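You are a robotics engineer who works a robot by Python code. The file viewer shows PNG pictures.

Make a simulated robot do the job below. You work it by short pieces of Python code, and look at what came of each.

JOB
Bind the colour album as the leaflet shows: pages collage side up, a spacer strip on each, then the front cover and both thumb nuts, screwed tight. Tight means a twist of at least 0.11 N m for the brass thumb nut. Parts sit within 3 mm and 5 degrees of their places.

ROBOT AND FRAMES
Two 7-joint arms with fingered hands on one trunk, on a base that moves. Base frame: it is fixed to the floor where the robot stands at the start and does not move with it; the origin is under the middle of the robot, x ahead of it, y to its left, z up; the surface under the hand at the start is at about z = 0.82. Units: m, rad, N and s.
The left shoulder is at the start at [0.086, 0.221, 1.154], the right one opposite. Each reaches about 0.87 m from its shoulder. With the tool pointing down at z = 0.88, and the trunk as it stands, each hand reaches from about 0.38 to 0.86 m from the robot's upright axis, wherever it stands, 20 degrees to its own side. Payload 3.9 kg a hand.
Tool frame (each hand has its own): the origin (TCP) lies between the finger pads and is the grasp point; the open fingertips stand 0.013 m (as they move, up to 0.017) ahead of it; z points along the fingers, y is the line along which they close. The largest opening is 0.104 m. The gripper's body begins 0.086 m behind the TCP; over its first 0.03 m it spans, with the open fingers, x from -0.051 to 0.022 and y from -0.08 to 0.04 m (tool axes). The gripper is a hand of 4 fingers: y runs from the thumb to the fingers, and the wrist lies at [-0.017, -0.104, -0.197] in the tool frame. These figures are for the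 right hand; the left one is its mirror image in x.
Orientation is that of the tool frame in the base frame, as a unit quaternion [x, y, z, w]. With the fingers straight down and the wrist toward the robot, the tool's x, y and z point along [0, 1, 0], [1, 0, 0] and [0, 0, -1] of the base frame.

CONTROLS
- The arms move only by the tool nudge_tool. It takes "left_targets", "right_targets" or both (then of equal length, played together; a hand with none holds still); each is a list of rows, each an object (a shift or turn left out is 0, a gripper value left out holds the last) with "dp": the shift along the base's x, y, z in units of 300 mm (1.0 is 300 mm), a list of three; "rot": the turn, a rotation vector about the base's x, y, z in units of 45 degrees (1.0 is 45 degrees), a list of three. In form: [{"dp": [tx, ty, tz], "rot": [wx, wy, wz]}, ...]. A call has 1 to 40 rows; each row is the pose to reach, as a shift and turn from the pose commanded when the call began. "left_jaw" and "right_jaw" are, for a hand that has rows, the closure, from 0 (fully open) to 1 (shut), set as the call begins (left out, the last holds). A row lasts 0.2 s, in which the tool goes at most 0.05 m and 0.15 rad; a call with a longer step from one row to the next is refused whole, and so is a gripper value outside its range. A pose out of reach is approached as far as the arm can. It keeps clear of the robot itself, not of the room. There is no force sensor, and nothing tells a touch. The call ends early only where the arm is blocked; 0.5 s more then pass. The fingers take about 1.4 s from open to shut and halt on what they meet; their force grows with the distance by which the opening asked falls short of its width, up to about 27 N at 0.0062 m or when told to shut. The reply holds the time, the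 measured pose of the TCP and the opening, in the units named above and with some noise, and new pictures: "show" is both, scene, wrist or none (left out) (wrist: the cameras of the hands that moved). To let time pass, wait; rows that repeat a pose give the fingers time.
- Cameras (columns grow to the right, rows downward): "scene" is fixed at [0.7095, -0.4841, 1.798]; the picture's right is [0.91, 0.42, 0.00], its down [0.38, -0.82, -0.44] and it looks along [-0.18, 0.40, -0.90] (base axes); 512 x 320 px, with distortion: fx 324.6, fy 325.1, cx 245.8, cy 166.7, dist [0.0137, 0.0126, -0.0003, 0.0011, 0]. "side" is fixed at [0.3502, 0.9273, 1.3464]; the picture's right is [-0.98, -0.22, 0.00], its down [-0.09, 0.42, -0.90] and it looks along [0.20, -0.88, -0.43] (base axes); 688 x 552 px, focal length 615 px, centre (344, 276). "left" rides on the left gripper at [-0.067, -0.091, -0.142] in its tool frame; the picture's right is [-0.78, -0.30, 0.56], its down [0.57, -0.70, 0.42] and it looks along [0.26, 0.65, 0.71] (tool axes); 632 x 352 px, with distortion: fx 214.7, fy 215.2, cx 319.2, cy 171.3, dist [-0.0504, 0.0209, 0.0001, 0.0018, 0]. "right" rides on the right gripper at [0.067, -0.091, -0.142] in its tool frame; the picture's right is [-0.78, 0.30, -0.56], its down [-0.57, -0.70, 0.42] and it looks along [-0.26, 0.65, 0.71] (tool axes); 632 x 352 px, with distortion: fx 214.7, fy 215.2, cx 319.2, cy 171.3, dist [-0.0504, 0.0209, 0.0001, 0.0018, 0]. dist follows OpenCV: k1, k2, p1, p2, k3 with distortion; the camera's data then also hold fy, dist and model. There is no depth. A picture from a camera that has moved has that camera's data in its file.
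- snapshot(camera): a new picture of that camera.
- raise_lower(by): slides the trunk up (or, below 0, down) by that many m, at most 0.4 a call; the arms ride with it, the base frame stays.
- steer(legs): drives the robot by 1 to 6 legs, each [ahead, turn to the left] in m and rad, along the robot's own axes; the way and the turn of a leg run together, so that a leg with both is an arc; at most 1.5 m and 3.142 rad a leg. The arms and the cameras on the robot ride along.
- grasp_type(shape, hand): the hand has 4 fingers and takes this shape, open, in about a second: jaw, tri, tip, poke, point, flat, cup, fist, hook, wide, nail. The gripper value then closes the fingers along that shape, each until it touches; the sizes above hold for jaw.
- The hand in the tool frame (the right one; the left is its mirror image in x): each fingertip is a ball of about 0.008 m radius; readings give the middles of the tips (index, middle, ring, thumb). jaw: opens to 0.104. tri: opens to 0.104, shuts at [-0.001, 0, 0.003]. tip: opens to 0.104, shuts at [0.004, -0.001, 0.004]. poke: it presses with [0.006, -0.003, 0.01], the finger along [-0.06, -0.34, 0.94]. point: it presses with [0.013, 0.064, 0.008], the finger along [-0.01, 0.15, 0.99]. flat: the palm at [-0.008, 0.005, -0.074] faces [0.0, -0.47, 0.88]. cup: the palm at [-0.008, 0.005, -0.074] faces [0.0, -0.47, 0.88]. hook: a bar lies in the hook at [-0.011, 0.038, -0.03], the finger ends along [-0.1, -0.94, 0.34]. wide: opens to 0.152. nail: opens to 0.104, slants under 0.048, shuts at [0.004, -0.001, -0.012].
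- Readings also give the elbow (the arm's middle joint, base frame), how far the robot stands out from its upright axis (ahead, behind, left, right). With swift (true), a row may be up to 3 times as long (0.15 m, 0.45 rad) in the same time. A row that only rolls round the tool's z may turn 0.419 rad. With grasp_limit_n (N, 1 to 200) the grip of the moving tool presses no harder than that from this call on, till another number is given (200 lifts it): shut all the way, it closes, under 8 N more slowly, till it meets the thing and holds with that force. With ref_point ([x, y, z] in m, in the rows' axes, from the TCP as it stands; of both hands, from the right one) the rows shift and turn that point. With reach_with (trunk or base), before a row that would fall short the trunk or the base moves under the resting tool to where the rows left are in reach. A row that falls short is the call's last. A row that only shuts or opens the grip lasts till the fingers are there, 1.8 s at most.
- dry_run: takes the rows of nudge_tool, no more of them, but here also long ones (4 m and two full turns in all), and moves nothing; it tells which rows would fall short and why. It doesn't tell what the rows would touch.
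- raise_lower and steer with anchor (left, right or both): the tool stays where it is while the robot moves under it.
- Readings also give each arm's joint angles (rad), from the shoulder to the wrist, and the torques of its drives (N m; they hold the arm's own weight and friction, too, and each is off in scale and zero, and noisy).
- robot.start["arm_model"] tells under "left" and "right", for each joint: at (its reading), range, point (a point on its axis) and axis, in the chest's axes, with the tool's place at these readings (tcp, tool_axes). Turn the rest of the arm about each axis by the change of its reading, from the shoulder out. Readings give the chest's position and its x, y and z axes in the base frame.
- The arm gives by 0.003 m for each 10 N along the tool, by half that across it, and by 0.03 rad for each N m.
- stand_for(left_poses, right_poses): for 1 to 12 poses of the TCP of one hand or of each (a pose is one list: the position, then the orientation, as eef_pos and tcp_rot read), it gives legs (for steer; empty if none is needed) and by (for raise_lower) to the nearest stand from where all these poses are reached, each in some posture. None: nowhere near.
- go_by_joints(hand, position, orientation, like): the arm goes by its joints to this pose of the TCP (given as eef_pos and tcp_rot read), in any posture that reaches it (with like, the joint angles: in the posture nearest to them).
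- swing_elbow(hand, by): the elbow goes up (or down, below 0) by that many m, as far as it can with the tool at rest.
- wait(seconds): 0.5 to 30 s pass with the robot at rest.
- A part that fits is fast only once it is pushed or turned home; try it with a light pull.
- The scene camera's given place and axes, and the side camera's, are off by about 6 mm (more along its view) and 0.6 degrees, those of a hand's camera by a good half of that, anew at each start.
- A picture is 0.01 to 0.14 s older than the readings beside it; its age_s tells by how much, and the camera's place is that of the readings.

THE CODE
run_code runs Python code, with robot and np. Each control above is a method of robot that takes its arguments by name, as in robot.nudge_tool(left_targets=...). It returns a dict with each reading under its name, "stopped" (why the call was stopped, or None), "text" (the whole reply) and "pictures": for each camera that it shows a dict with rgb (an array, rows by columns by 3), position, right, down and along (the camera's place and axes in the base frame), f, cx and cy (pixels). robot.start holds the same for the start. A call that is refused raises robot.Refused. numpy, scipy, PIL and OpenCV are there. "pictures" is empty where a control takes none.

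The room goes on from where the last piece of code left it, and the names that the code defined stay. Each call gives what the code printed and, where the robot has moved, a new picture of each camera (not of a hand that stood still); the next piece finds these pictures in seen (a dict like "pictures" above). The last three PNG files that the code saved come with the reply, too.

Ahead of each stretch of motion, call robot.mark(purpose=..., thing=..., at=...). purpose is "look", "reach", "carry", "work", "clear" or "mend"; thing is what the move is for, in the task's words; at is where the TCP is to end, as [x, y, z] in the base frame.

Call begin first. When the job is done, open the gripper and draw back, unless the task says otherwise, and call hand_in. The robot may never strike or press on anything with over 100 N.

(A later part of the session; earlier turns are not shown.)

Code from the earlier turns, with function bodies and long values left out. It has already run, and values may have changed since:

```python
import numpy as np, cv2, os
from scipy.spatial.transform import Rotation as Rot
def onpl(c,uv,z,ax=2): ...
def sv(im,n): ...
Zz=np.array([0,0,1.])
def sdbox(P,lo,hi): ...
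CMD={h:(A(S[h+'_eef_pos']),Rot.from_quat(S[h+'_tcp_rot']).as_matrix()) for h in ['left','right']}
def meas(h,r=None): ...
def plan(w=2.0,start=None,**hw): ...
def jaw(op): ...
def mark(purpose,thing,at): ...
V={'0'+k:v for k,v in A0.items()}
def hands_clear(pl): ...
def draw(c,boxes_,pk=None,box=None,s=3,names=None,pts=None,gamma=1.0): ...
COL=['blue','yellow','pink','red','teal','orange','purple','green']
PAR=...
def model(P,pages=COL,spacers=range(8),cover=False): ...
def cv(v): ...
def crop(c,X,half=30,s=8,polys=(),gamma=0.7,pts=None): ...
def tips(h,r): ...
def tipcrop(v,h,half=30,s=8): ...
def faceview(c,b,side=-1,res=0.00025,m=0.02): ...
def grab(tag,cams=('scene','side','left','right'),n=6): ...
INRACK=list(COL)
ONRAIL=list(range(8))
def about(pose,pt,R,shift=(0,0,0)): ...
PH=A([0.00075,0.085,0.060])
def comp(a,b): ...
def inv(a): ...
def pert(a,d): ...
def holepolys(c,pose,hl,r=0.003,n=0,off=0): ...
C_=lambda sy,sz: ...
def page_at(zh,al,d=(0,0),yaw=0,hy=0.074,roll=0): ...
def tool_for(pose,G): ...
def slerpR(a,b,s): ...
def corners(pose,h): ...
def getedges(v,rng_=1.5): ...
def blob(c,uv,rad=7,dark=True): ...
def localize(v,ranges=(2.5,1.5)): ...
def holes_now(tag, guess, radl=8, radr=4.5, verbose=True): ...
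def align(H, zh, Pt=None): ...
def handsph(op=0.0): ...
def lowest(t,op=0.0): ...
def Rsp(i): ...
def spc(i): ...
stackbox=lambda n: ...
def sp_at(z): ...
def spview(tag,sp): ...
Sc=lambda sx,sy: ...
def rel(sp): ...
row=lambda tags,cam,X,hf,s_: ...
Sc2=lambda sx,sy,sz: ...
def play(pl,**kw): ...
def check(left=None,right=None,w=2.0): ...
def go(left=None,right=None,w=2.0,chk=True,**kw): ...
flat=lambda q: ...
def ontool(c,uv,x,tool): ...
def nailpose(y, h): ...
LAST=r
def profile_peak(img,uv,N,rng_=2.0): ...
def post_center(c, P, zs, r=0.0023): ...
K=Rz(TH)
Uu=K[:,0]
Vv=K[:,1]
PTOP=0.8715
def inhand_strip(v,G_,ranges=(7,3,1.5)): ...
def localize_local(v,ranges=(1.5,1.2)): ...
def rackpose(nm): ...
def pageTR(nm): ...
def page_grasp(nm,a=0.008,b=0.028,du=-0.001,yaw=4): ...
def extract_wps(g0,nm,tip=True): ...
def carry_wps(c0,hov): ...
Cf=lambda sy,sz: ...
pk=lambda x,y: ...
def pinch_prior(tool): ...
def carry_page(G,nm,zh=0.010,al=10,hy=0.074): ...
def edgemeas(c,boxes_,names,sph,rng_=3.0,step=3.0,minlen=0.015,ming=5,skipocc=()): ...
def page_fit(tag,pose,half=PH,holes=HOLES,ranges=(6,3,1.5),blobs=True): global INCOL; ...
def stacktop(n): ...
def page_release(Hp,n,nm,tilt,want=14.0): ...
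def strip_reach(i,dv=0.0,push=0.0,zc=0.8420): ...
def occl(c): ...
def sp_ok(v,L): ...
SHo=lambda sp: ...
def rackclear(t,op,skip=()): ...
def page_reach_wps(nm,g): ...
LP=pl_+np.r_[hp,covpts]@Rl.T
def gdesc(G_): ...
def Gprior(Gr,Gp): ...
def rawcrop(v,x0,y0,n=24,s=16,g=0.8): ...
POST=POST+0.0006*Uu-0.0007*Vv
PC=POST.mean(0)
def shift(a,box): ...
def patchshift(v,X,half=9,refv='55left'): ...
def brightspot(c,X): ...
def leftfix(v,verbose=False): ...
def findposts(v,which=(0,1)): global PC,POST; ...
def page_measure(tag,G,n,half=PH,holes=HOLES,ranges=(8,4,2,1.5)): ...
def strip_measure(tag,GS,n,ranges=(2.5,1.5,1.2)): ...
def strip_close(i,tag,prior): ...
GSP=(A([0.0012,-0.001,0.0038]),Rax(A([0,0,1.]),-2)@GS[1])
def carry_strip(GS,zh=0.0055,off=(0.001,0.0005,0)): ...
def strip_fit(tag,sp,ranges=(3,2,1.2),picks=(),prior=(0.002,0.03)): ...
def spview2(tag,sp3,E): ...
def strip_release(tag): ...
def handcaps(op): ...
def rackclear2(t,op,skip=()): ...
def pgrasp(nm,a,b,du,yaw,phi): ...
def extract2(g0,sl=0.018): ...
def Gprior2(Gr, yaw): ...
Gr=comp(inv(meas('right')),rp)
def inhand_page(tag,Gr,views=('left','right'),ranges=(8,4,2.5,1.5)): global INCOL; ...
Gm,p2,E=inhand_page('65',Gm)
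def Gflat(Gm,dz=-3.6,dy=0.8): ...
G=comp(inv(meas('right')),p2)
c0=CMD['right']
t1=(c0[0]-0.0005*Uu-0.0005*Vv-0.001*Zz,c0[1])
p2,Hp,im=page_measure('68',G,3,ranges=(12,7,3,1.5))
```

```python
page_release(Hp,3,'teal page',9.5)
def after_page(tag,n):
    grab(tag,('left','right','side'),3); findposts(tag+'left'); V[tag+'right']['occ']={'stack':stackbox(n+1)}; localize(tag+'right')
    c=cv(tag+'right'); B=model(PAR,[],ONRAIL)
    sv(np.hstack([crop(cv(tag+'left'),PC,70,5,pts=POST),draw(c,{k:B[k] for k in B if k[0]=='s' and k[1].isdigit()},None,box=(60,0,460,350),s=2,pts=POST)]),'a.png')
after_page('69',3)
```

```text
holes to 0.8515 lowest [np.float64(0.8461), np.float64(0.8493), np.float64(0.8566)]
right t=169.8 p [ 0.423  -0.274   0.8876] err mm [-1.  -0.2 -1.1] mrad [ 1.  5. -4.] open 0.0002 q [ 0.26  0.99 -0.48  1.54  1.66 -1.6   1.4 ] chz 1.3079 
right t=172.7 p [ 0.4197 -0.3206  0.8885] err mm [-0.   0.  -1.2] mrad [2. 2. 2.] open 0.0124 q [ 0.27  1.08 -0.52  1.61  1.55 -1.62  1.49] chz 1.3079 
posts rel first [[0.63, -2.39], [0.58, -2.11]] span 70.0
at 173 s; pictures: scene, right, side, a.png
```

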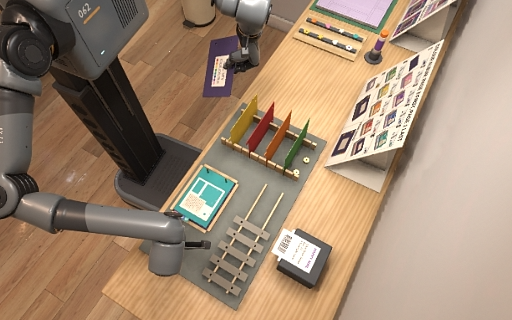

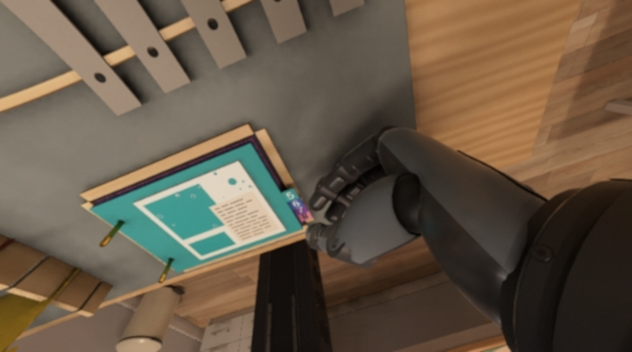

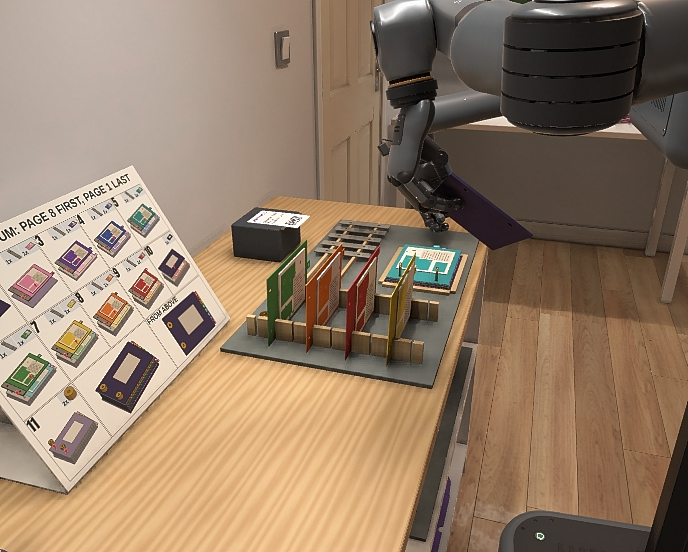

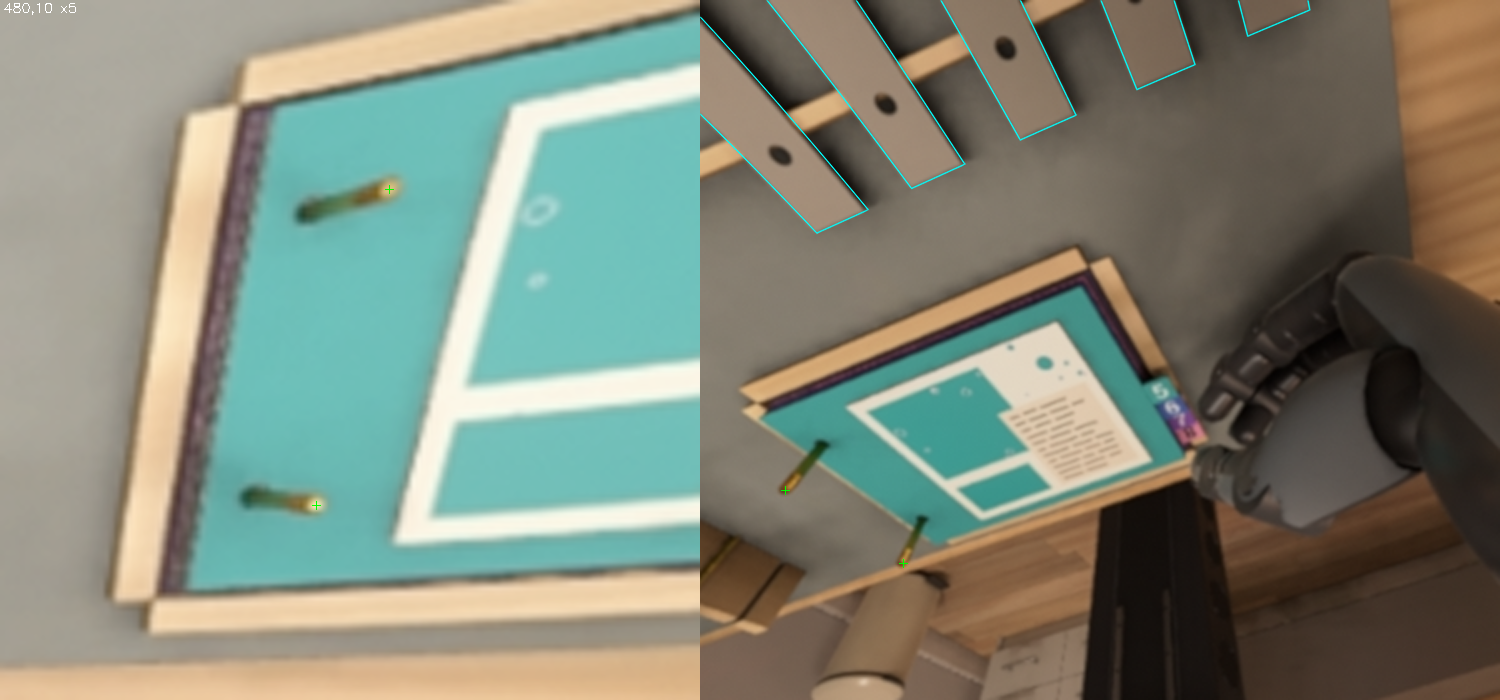

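```python
strip_reach(3,dv=0.002,push=0.0)
```

```text
right t=178.4 p [ 0.6136 -0.2308  0.841 ] err mm [-1.1 -0.1 -1. ] mrad [-4.  2. -5.] open 0.0283 q [ 0.7   0.61 -0.6   0.98  1.52 -1.24 -1.38] chz 1.3054 
[[0.0089, 0.0225, 0.0043], [-0.0117, 0.022, 0.0051], [-0.0301, -0.0074, -0.0532], [-0.0017, -0.0227, 0.0024]] [[ -8.3815  24.2903  -0.8474]
 [ 12.2143  23.6876  -1.6825]
 [  2.004  -20.9522   1.2184]]
at 178 s; pictures: scene, right, side
```

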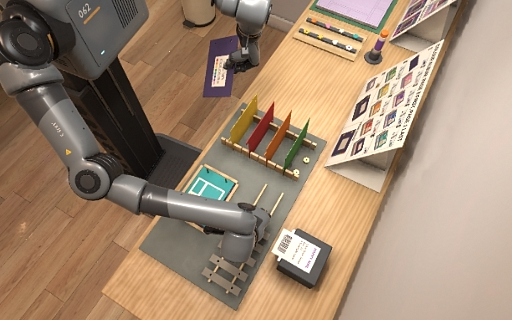

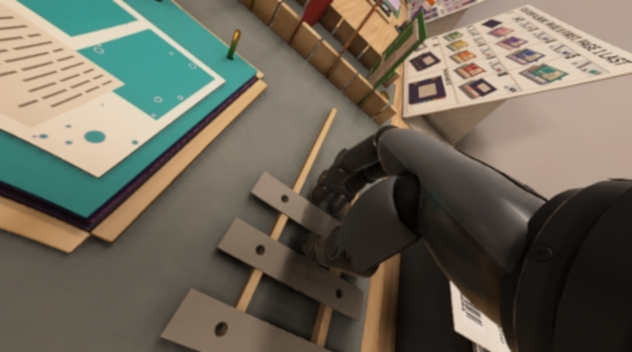

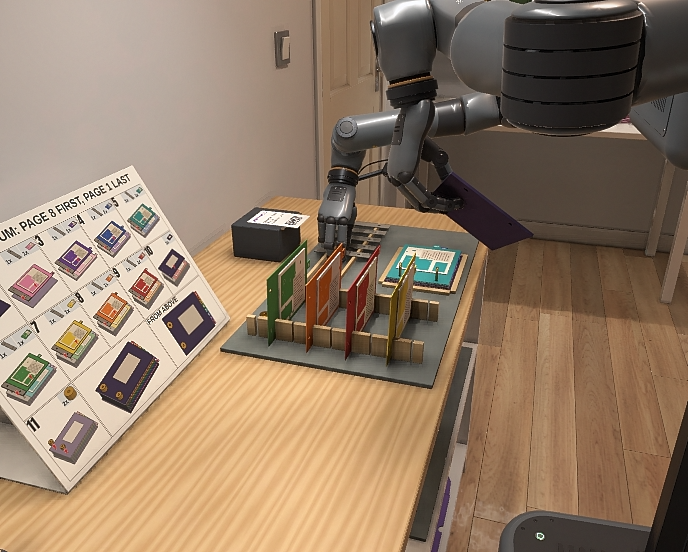

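```python
GS=strip_close(3,'70',GSP)
```

```text
right t=179.3 p [ 0.6144 -0.2282  0.8416] err mm [-0.3  2.5 -0.4] mrad [ 0.  0. -5.] open 0.0163 q [ 0.7   0.61 -0.6   0.98  1.52 -1.24 -1.37] chz 1.3057 
[[0.0076, 0.0163, 0.0059], [-0.0113, 0.0162, 0.0039], [-0.0301, -0.0074, -0.0532], [0.0004, -0.0204, 0.0031]]
{'70right': (47, 0.24)} []
in hand [ 0.2559 -1.6683  3.9588] yaw 3.48
at 179 s; pictures: scene, right, side, a.png
```

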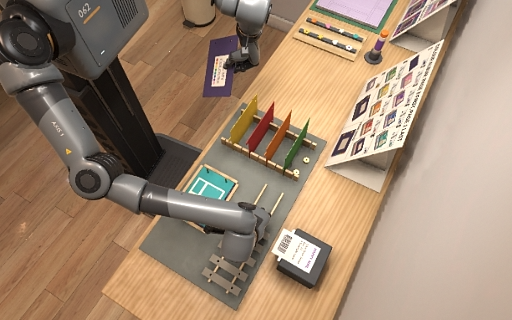

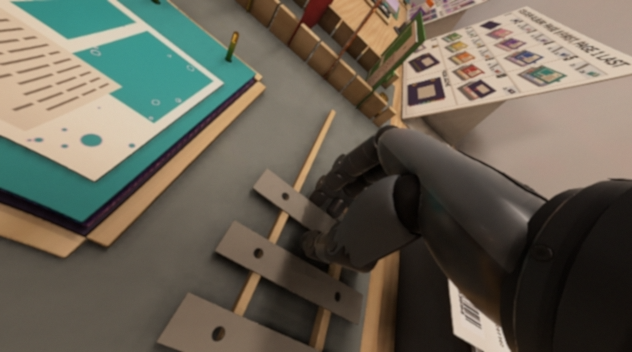

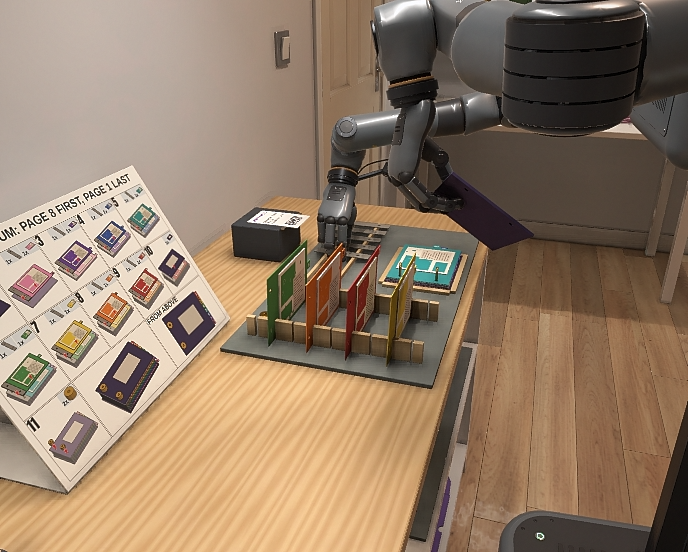

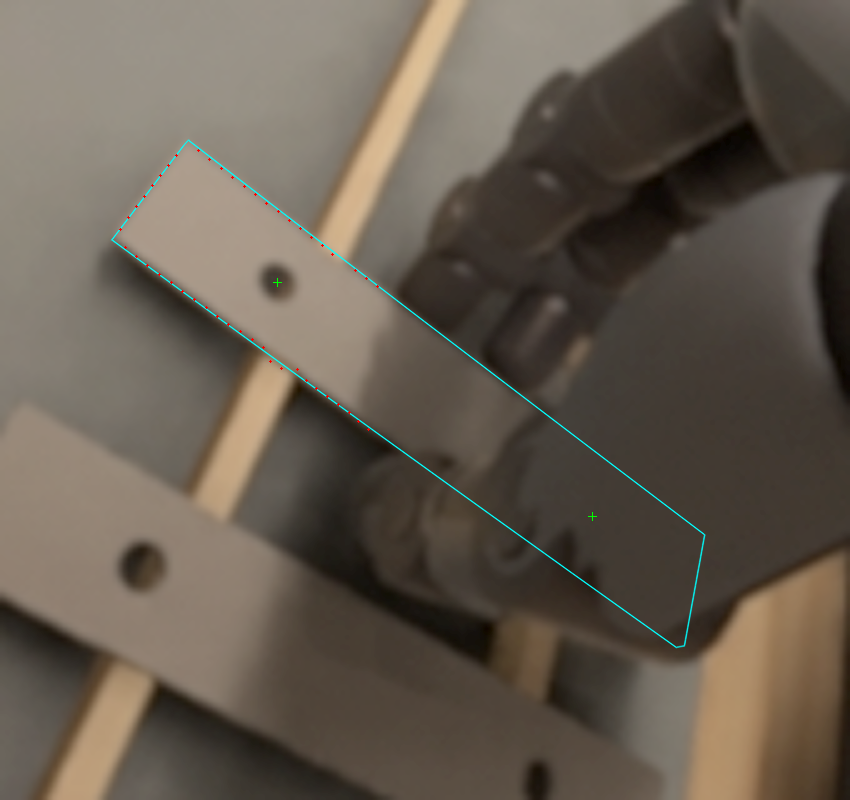

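```python
carry_strip(GS,zh=0.006)
sp2,E=strip_measure('71',GS,3,ranges=(4,2.5,1.5,1.2))
sv(spview2('71',sp2,E),'a.png')
```

```text
right t=182.2 p [ 0.4424 -0.1277  0.8804] err mm [-2.7 -0.2 -1.1] mrad [-2. -1. -4.] open 0.016 q [ 0.26  0.87 -0.65  1.97  1.33 -1.1  -0.86] chz 1.3074 
by readings ([[-1.7, 0.13, 4.92], [-1.66, 0.17, 4.87]], array([-0.1, -0. , -0.2]))
{'71left': (44, 0.12), '71right': (46, 0.12), '71side': (28, 0.37)} []
([[0.13, 0.8, 4.63], [0.19, 0.84, 6.38]], array([ 1.9,  1.4, -0.2]))
at 182 s; pictures: scene, right, side, a.png
```

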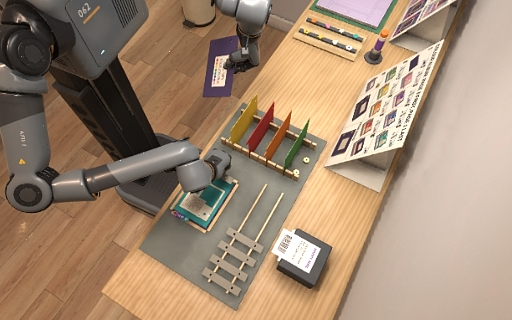

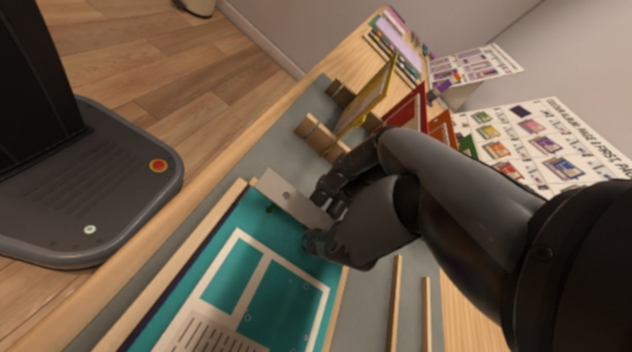

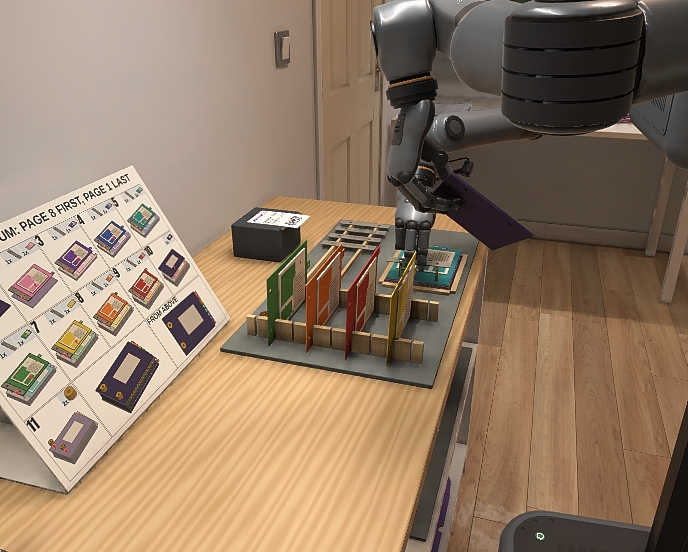

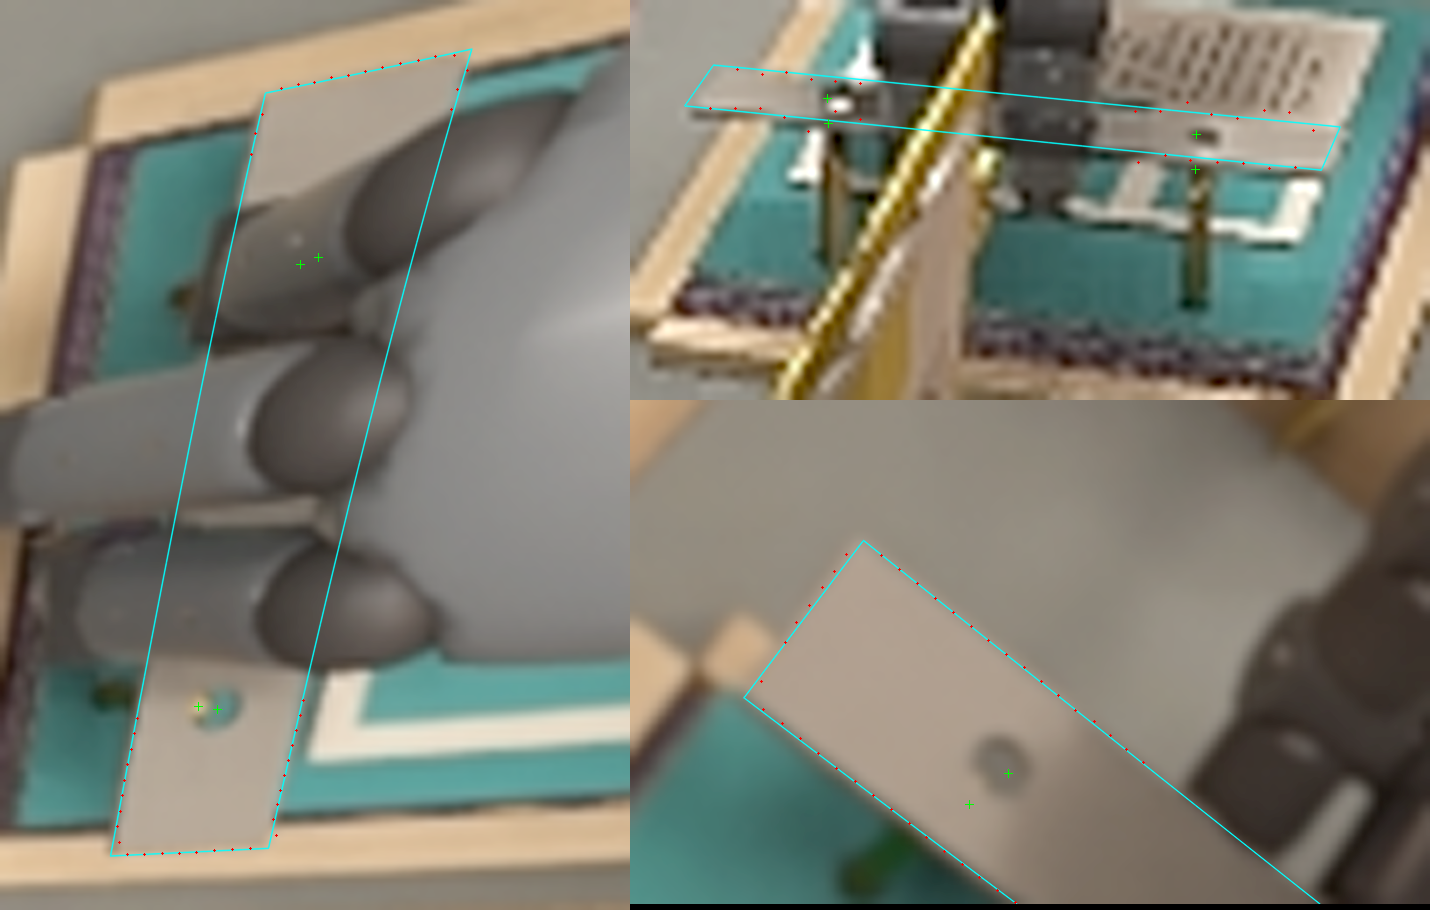

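```python
GS=comp(inv(meas('right')),sp2)
t1=align(SHo(sp2),PTOP+0.0025,POST+0.0002*Vv-0.0002*Uu)
mark('carry','spacer strip 4',t1[0])
go(right=[(*t1,0.004)],w=1)
sp2,E=strip_measure('72',GS,3)
sv(spview2('72',sp2,E),'a.png')
```

```text
right t=183.1 p [ 0.4434 -0.1285  0.8762] err mm [-1.1 -0.4 -2.3] mrad [-2.  4. -6.] open 0.016 q [ 0.24  0.87 -0.65  1.98  1.31 -1.08 -0.87] chz 1.3074 
by readings ([[1.27, 0.01, 1.17], [1.32, 0.21, 1.52]], array([ 1.8,  0.3, -0.3]))
{'72left': (42, 0.09), '72right': (47, 0.11), '72side': (29, 0.15)} []
([[0.08, -0.71, 1.17], [0.12, -0.63, 1.48]], array([ 2.5,  0.2, -0.2]))
at 183 s; pictures: scene, right, side, a.png
```

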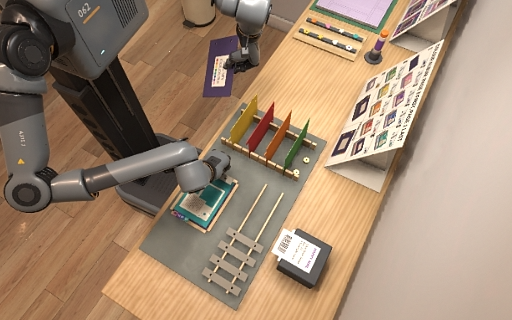

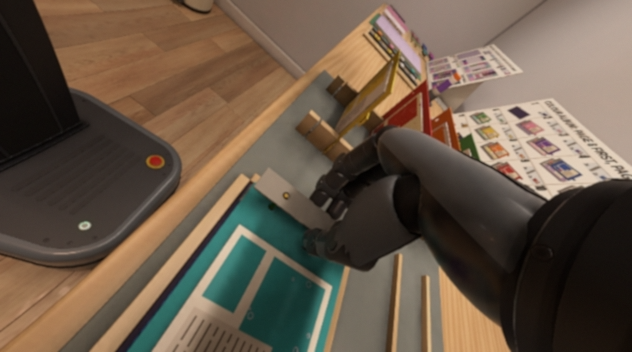

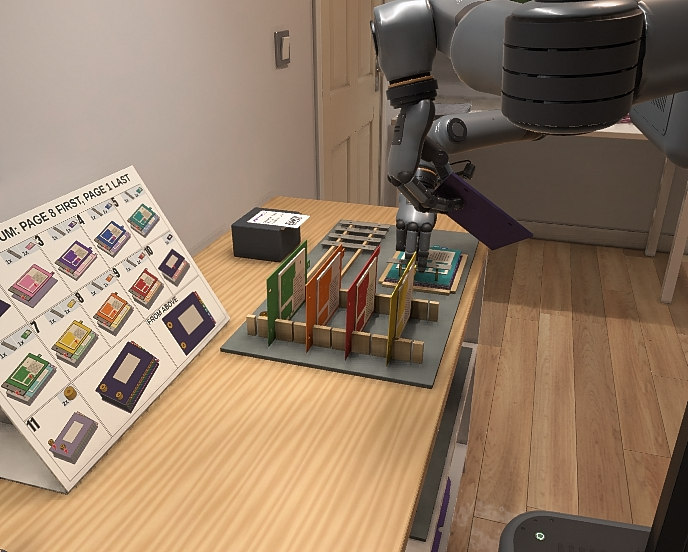

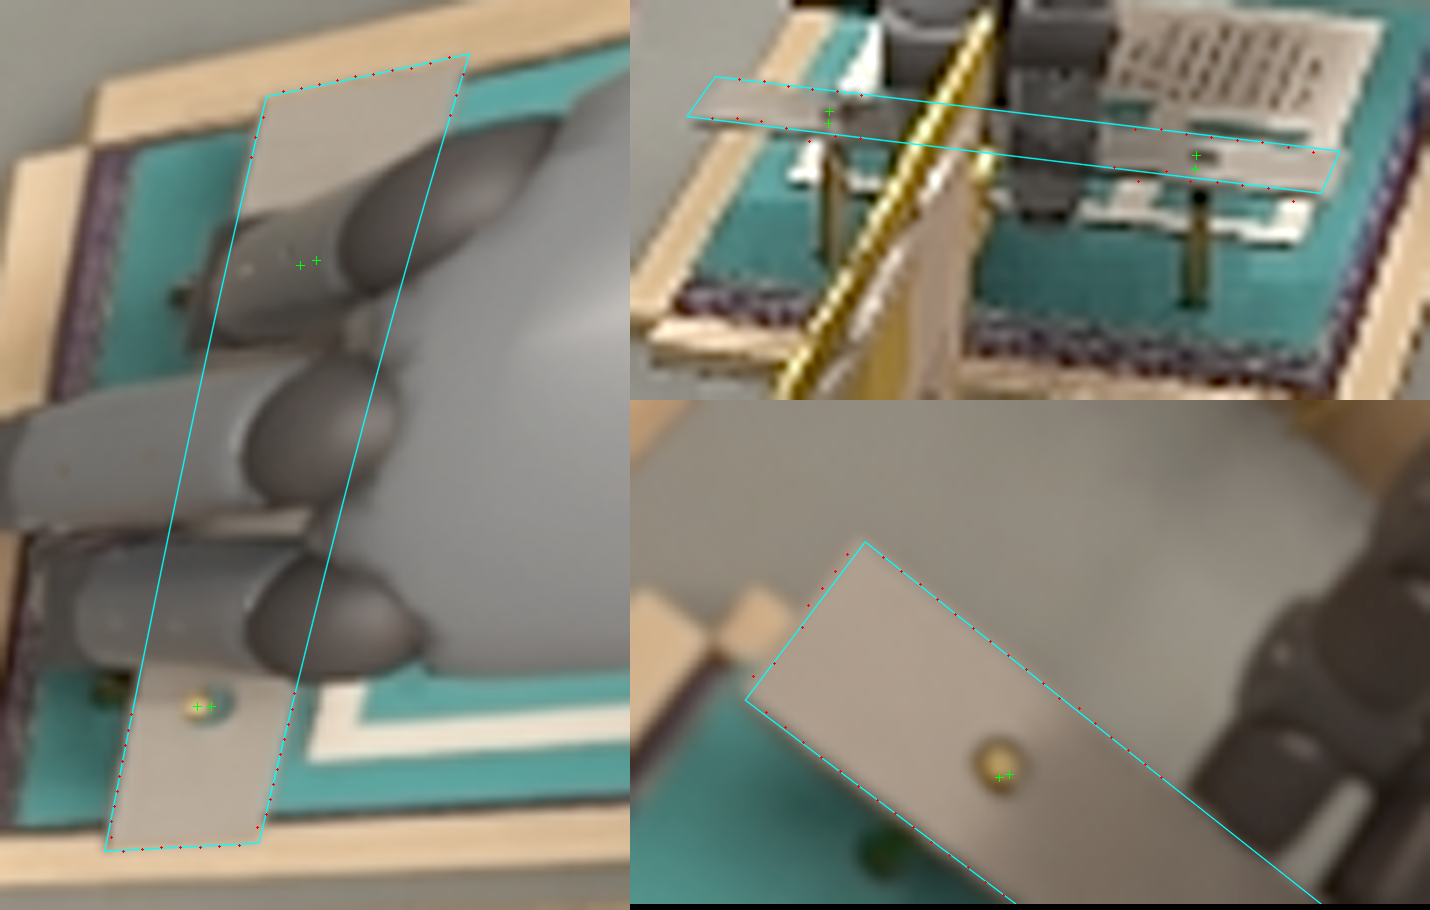

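```python
GS=comp(inv(meas('right')),sp2); c0=CMD['right']
t2=(c0[0]+0.0005*Vv-0.0042*Zz,c0[1])
mark('carry','spacer strip 4',t2[0])
go(right=[(c0[0]+0.0005*Vv-0.001*Zz,c0[1],0.002),(*t2,0.003)],w=1)
sp2,E=strip_measure('73',GS,3)
sv(spview2('73',sp2,E),'a.png')
```

```text
right t=183.9 p [ 0.4438 -0.1272  0.8732] err mm [-0.8  0.4 -1.1] mrad [-2.  4. -4.] open 0.016 q [ 0.24  0.86 -0.65  1.97  1.3  -1.08 -0.88] chz 1.3074 
by readings ([[0.36, 0.69, -1.83], [0.41, 0.63, -1.52]], array([ 2.5,  0.2, -0.1]))
{'73left': (42, 0.14), '73right': (47, 0.08), '73side': (29, 0.27)} []
([[0.82, 0.28, -2.1], [0.86, 0.46, -2.5]], array([ 2.9, -0.3, -0.3]))
at 184 s; pictures: scene, right, side, a.png
```

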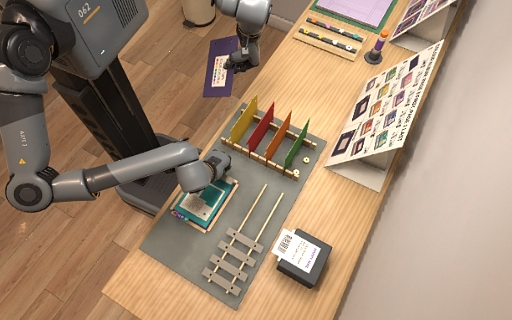

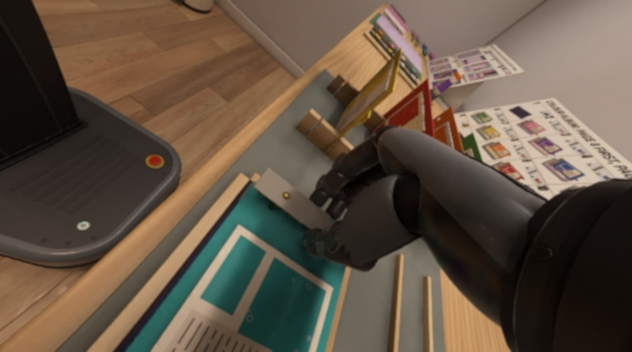

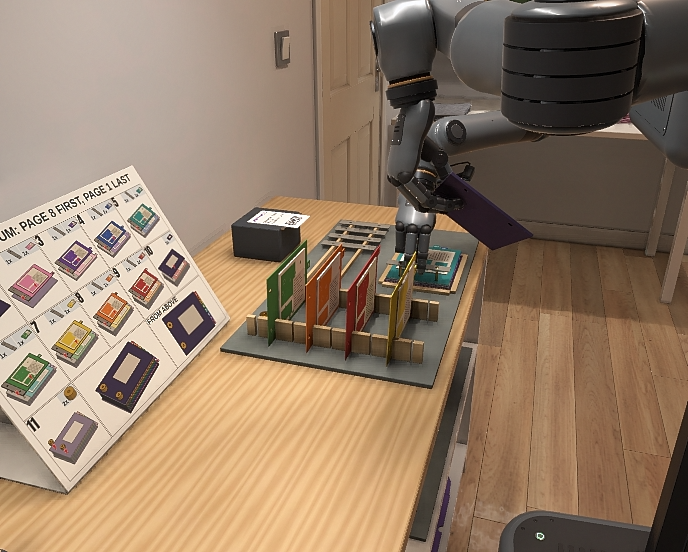

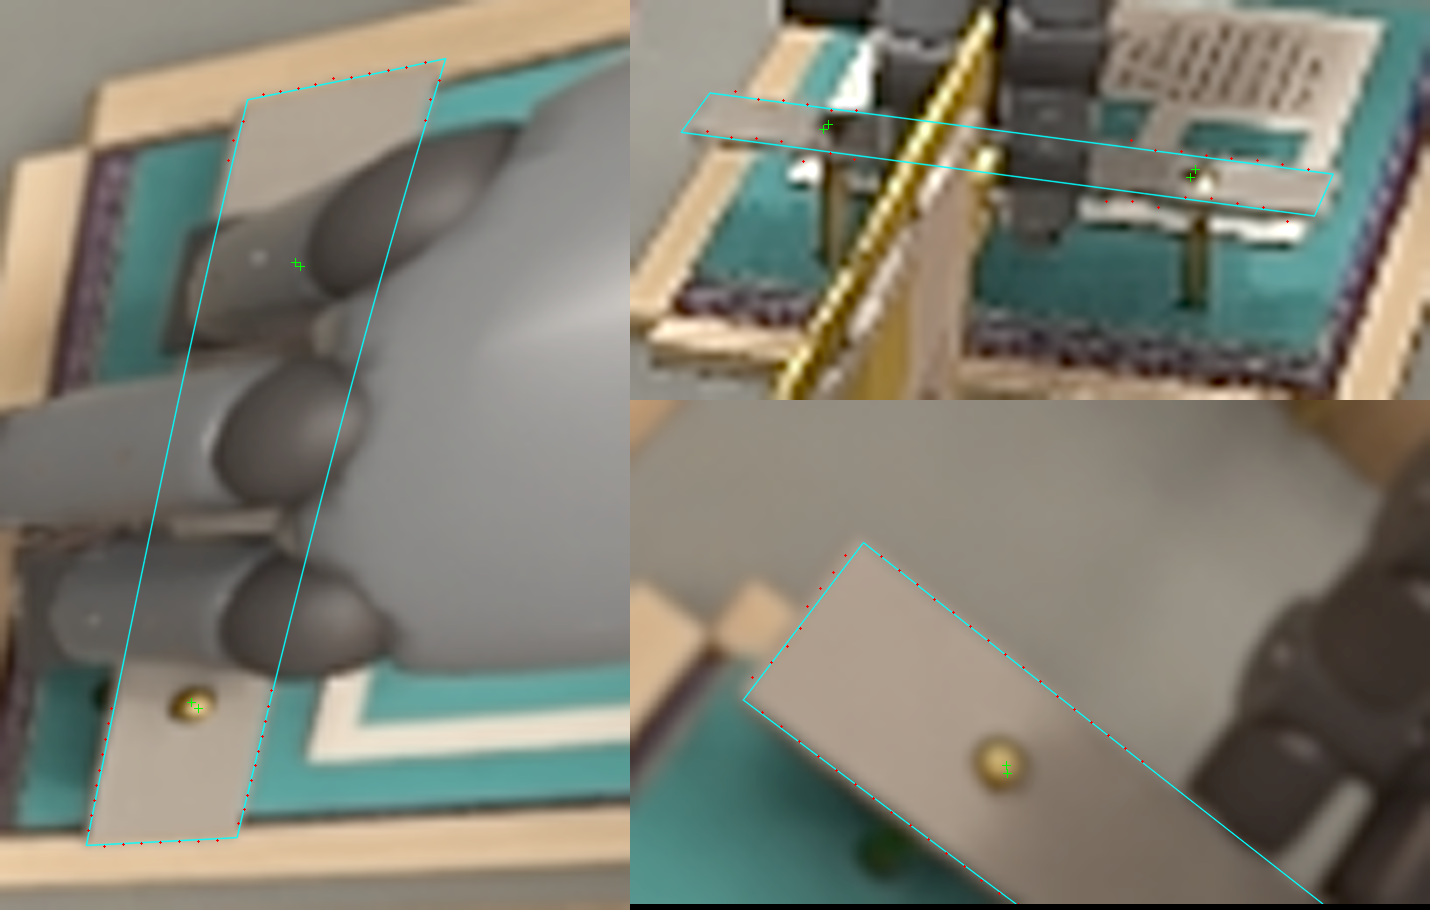

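```python
sv(strip_release('74'),'a.png')
```

```text
right t=185.9 p [ 0.4437 -0.1275  0.8731] err mm [-0.9  0.1 -1.2] mrad [-2.  4. -4.] open 0.0345 q [ 0.24  0.86 -0.65  1.97  1.3  -1.08 -0.88] chz 1.3074
at 186 s; pictures: scene, right, side, a.png
```

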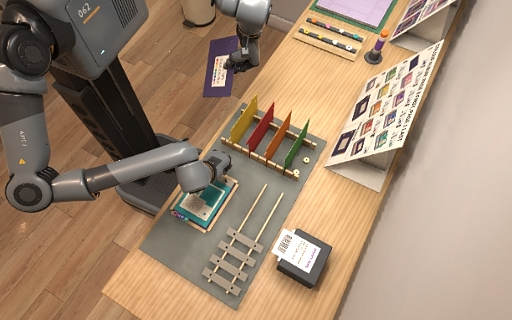

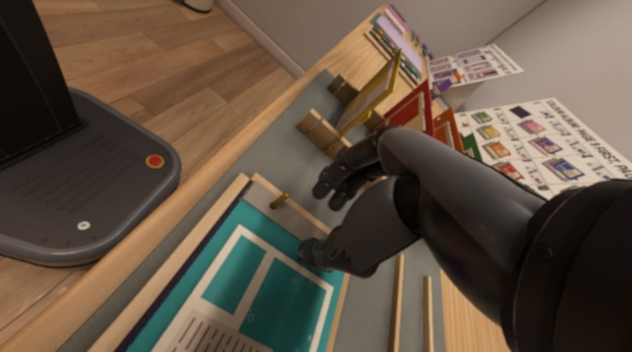

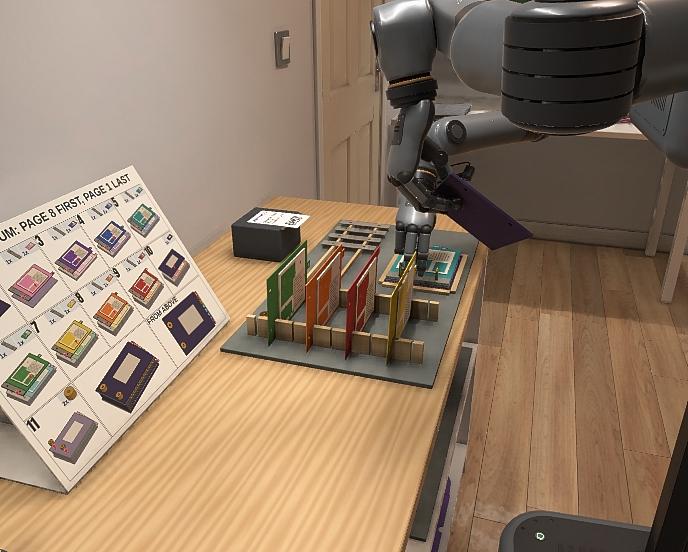

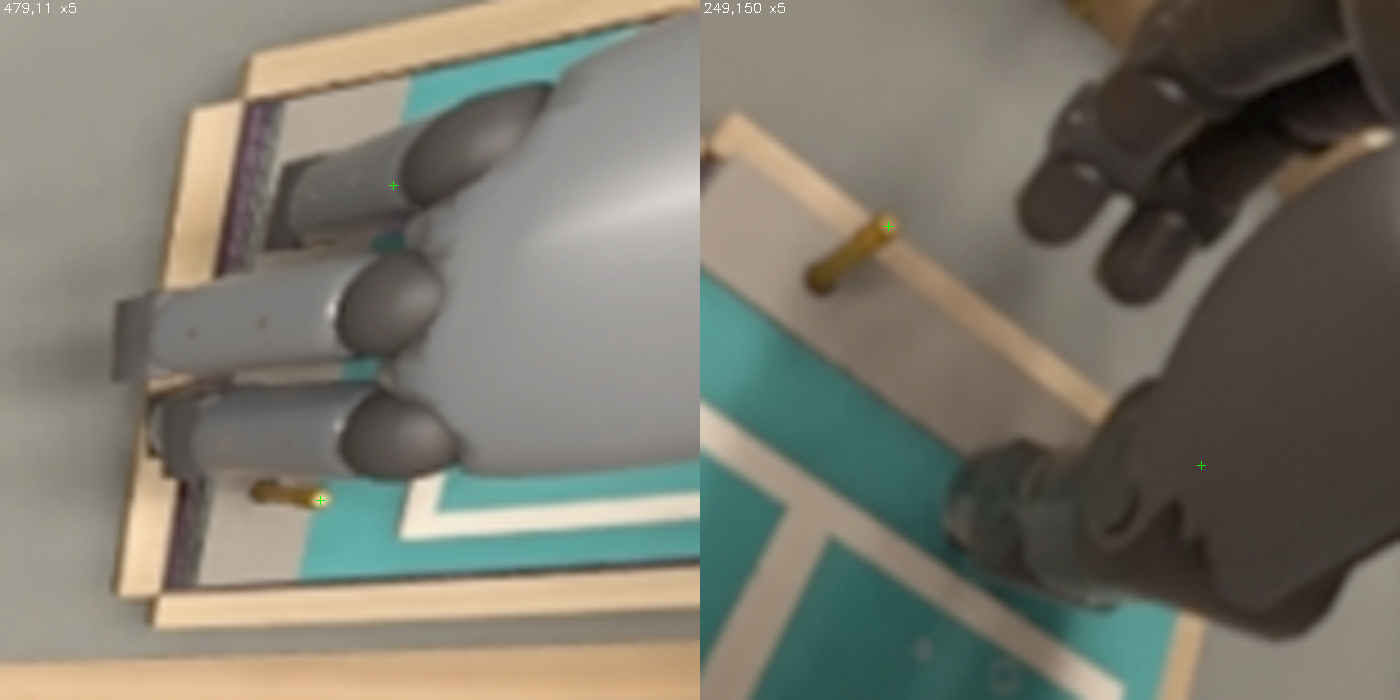

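```python
nm='green'; g=pgrasp(nm,0.0095,0.028,-0.0003,2.5,35)
c0=CMD['right']
Rw=[(c0[0]+0.028*Zz,c0[1],0.025),(g[0]-0.085*Vv+0.014*Zz-0.025*Uu,g[1]),(g[0]-0.035*Vv,g[1],0.03),(*g,0.012)]
pl=plan(right=Rw); print(min(rackclear(t,0.02,skip=COL)[1] for t in pl['right']),min(min(v for k,v in rackclear2(t,0.016,(nm,)).items() if k!='zmin') for t in pl['right']))
ex=extract_wps(g,nm,False); Gt=Gprior2(comp(inv(g),rackpose(nm)),2.5); hov=tool_for(page_at(PTOP+0.012,10),Gt)
check(right=Rw+ex+carry_wps(ex[-1],hov))
mark('reach','green page',g[0])
go(right=Rw,rjaw=jaw(0.014))
print((meas('right')[0]-pageTR(nm))@K*1e3,(tips('right',LAST)-pageTR(nm))@K*1e3)
grab('75',('left','right'),3)
sv(np.hstack([crop(cv('75left'),PC,70,5,pts=POST),crop(cv('75right'),g[0],70,5)]),'a.png')
```

```text
14.8 22.2
right t=190.8 p [ 0.6332 -0.0203  0.9166] err mm [-0.2 -0.8 -1.2] mrad [ 0. -0.  1.] open 0.0131 q [ 0.24  0.22 -0.41  1.53  0.66 -0.6   0.76] chz 1.3074 
[ -0.4276   8.7211 -29.2   ] [[ 15.2801  15.5809 -25.0647]
 [ 14.0646   5.8127 -40.6568]
 [-10.3833 -52.876  -23.9223]
 [-16.2356  11.1884 -31.1873]]
at 191 s; pictures: scene, right, side, a.png
```

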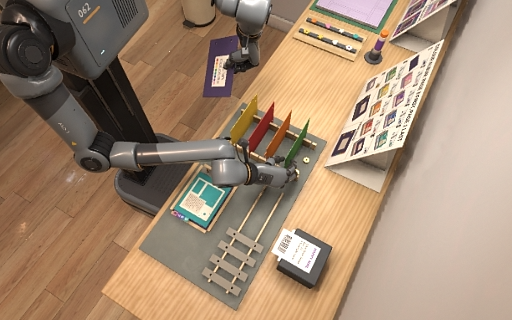

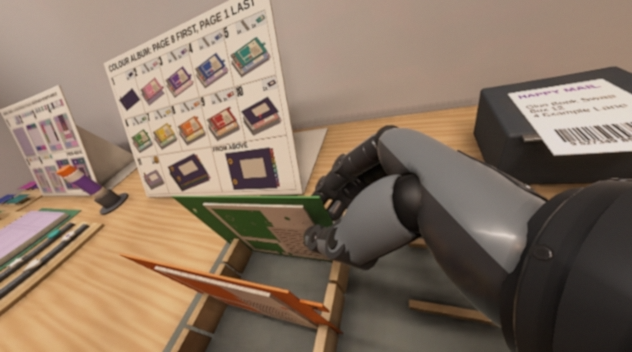

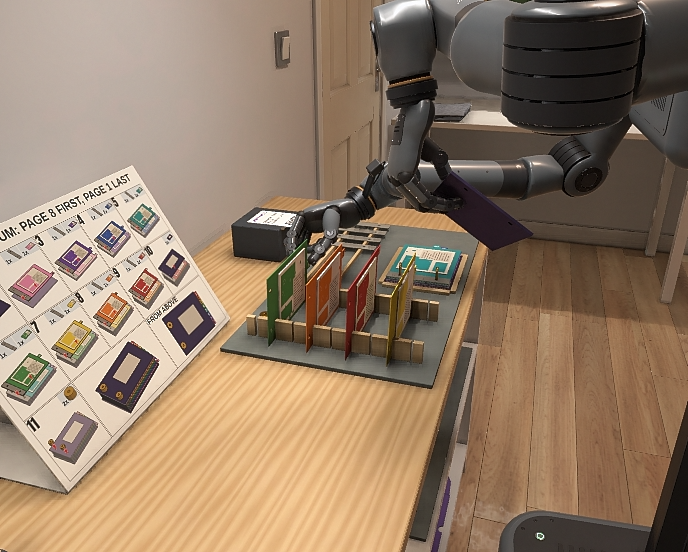

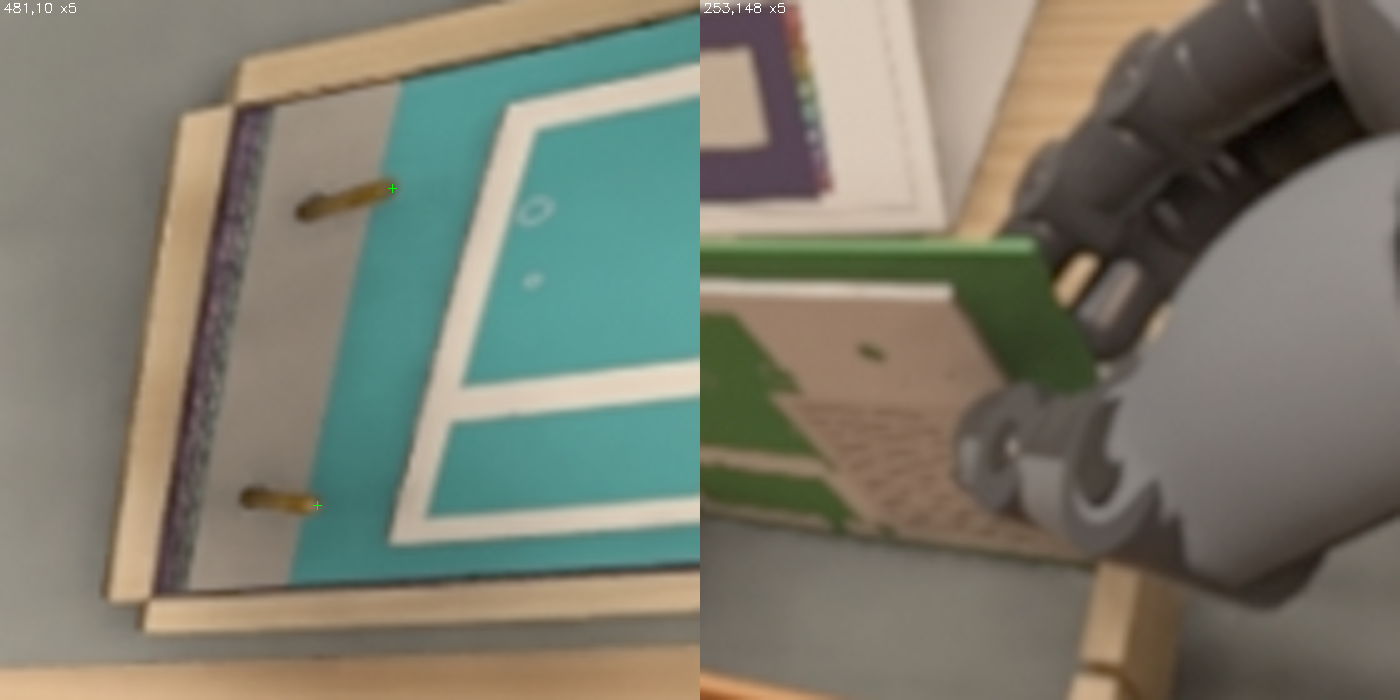

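```python
def Gprior2(Gr,yaw):
    R=Gr[1]@Rot.from_rotvec(np.radians([-1.1,4.9,-5.5-(yaw-4)])).as_matrix(); t=inv(Gr)[0].copy(); t[0]=0.001; t[2]-=0.003; t[1]+=0.0005
    return (-R@t,R)
def page_take(nm,yaw,zh=0.012,al=10):
    global Gr
    mark('reach',nm+' page',CMD['right'][0])
    play({'right':[CMD['right']]*2},rjaw=1.0,grasp_limit_n=22)
    Gr=comp(inv(meas('right')),rackpose(nm)); G=Gprior2(Gr,yaw)
    hov=tool_for(page_at(PTOP+zh,al),G); ex=extract_wps(CMD['right'],nm,False); wp=ex+carry_wps(ex[-1],hov); INRACK.remove(nm)
    pl=plan(right=wp); cl=9
    for t in pl['right'][5:]:
        P=corners(comp(t,G),PH)
        for k in INRACK: c,R=rackpose(k); cl=min(cl,sdbox((P-c)@R,[-0.002,-0.099,-0.06],[0.002,0.085,0.06]).min())
    print('to other pages %.3f'%cl,'hands',hands_clear(pl).min(),'page-left %.3f'%min(sdbox((LP-comp(t,G)[0])@comp(t,G)[1],-PH,PH).min() for t in pl['right']))
    assert cl>0.008
    mark('carry',nm+' page',hov[0]); go(right=wp); return G
G=page_take('green',2.5)
p2,Hp,im=page_measure('76',G,4,ranges=(10,6,3,1.5)); sv(im,'a.png'); print(gdesc(G),gdesc(comp(inv(meas('right')),p2)))
```

```text
right t=192.1 p [ 0.6333 -0.0201  0.9163] err mm [-0.1 -0.6 -1.5] mrad [-1.  3.  3.] open 0.0001 q [ 0.24  0.22 -0.41  1.53  0.66 -0.6   0.76] chz 1.3074 
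to other pages 0.023 hands 0.157 page-left 0.186
right t=197.3 p [ 0.4576 -0.2791  0.9061] err mm [-0.1 -0.4 -2.4] mrad [1. 0. 1.] open 0.0001 q [ 0.32  0.78 -0.27  1.34  1.54 -1.81  1.26] chz 1.3074 
{'76right': (126, 0.29), '76left': (80, 0.07)} []
edges: holes rel posts [[-0.49, -0.37, 16.73], [-0.34, -2.05, 13.01]] tilt 8.4
(array([  1. , -75.4,  27.5]), array([-1.1,  4.9, -4. ])) (array([  3.3, -74.1,  25.7]), array([-1.8,  1.7, -2.4]))
at 197 s; pictures: scene, right, side, a.png
```

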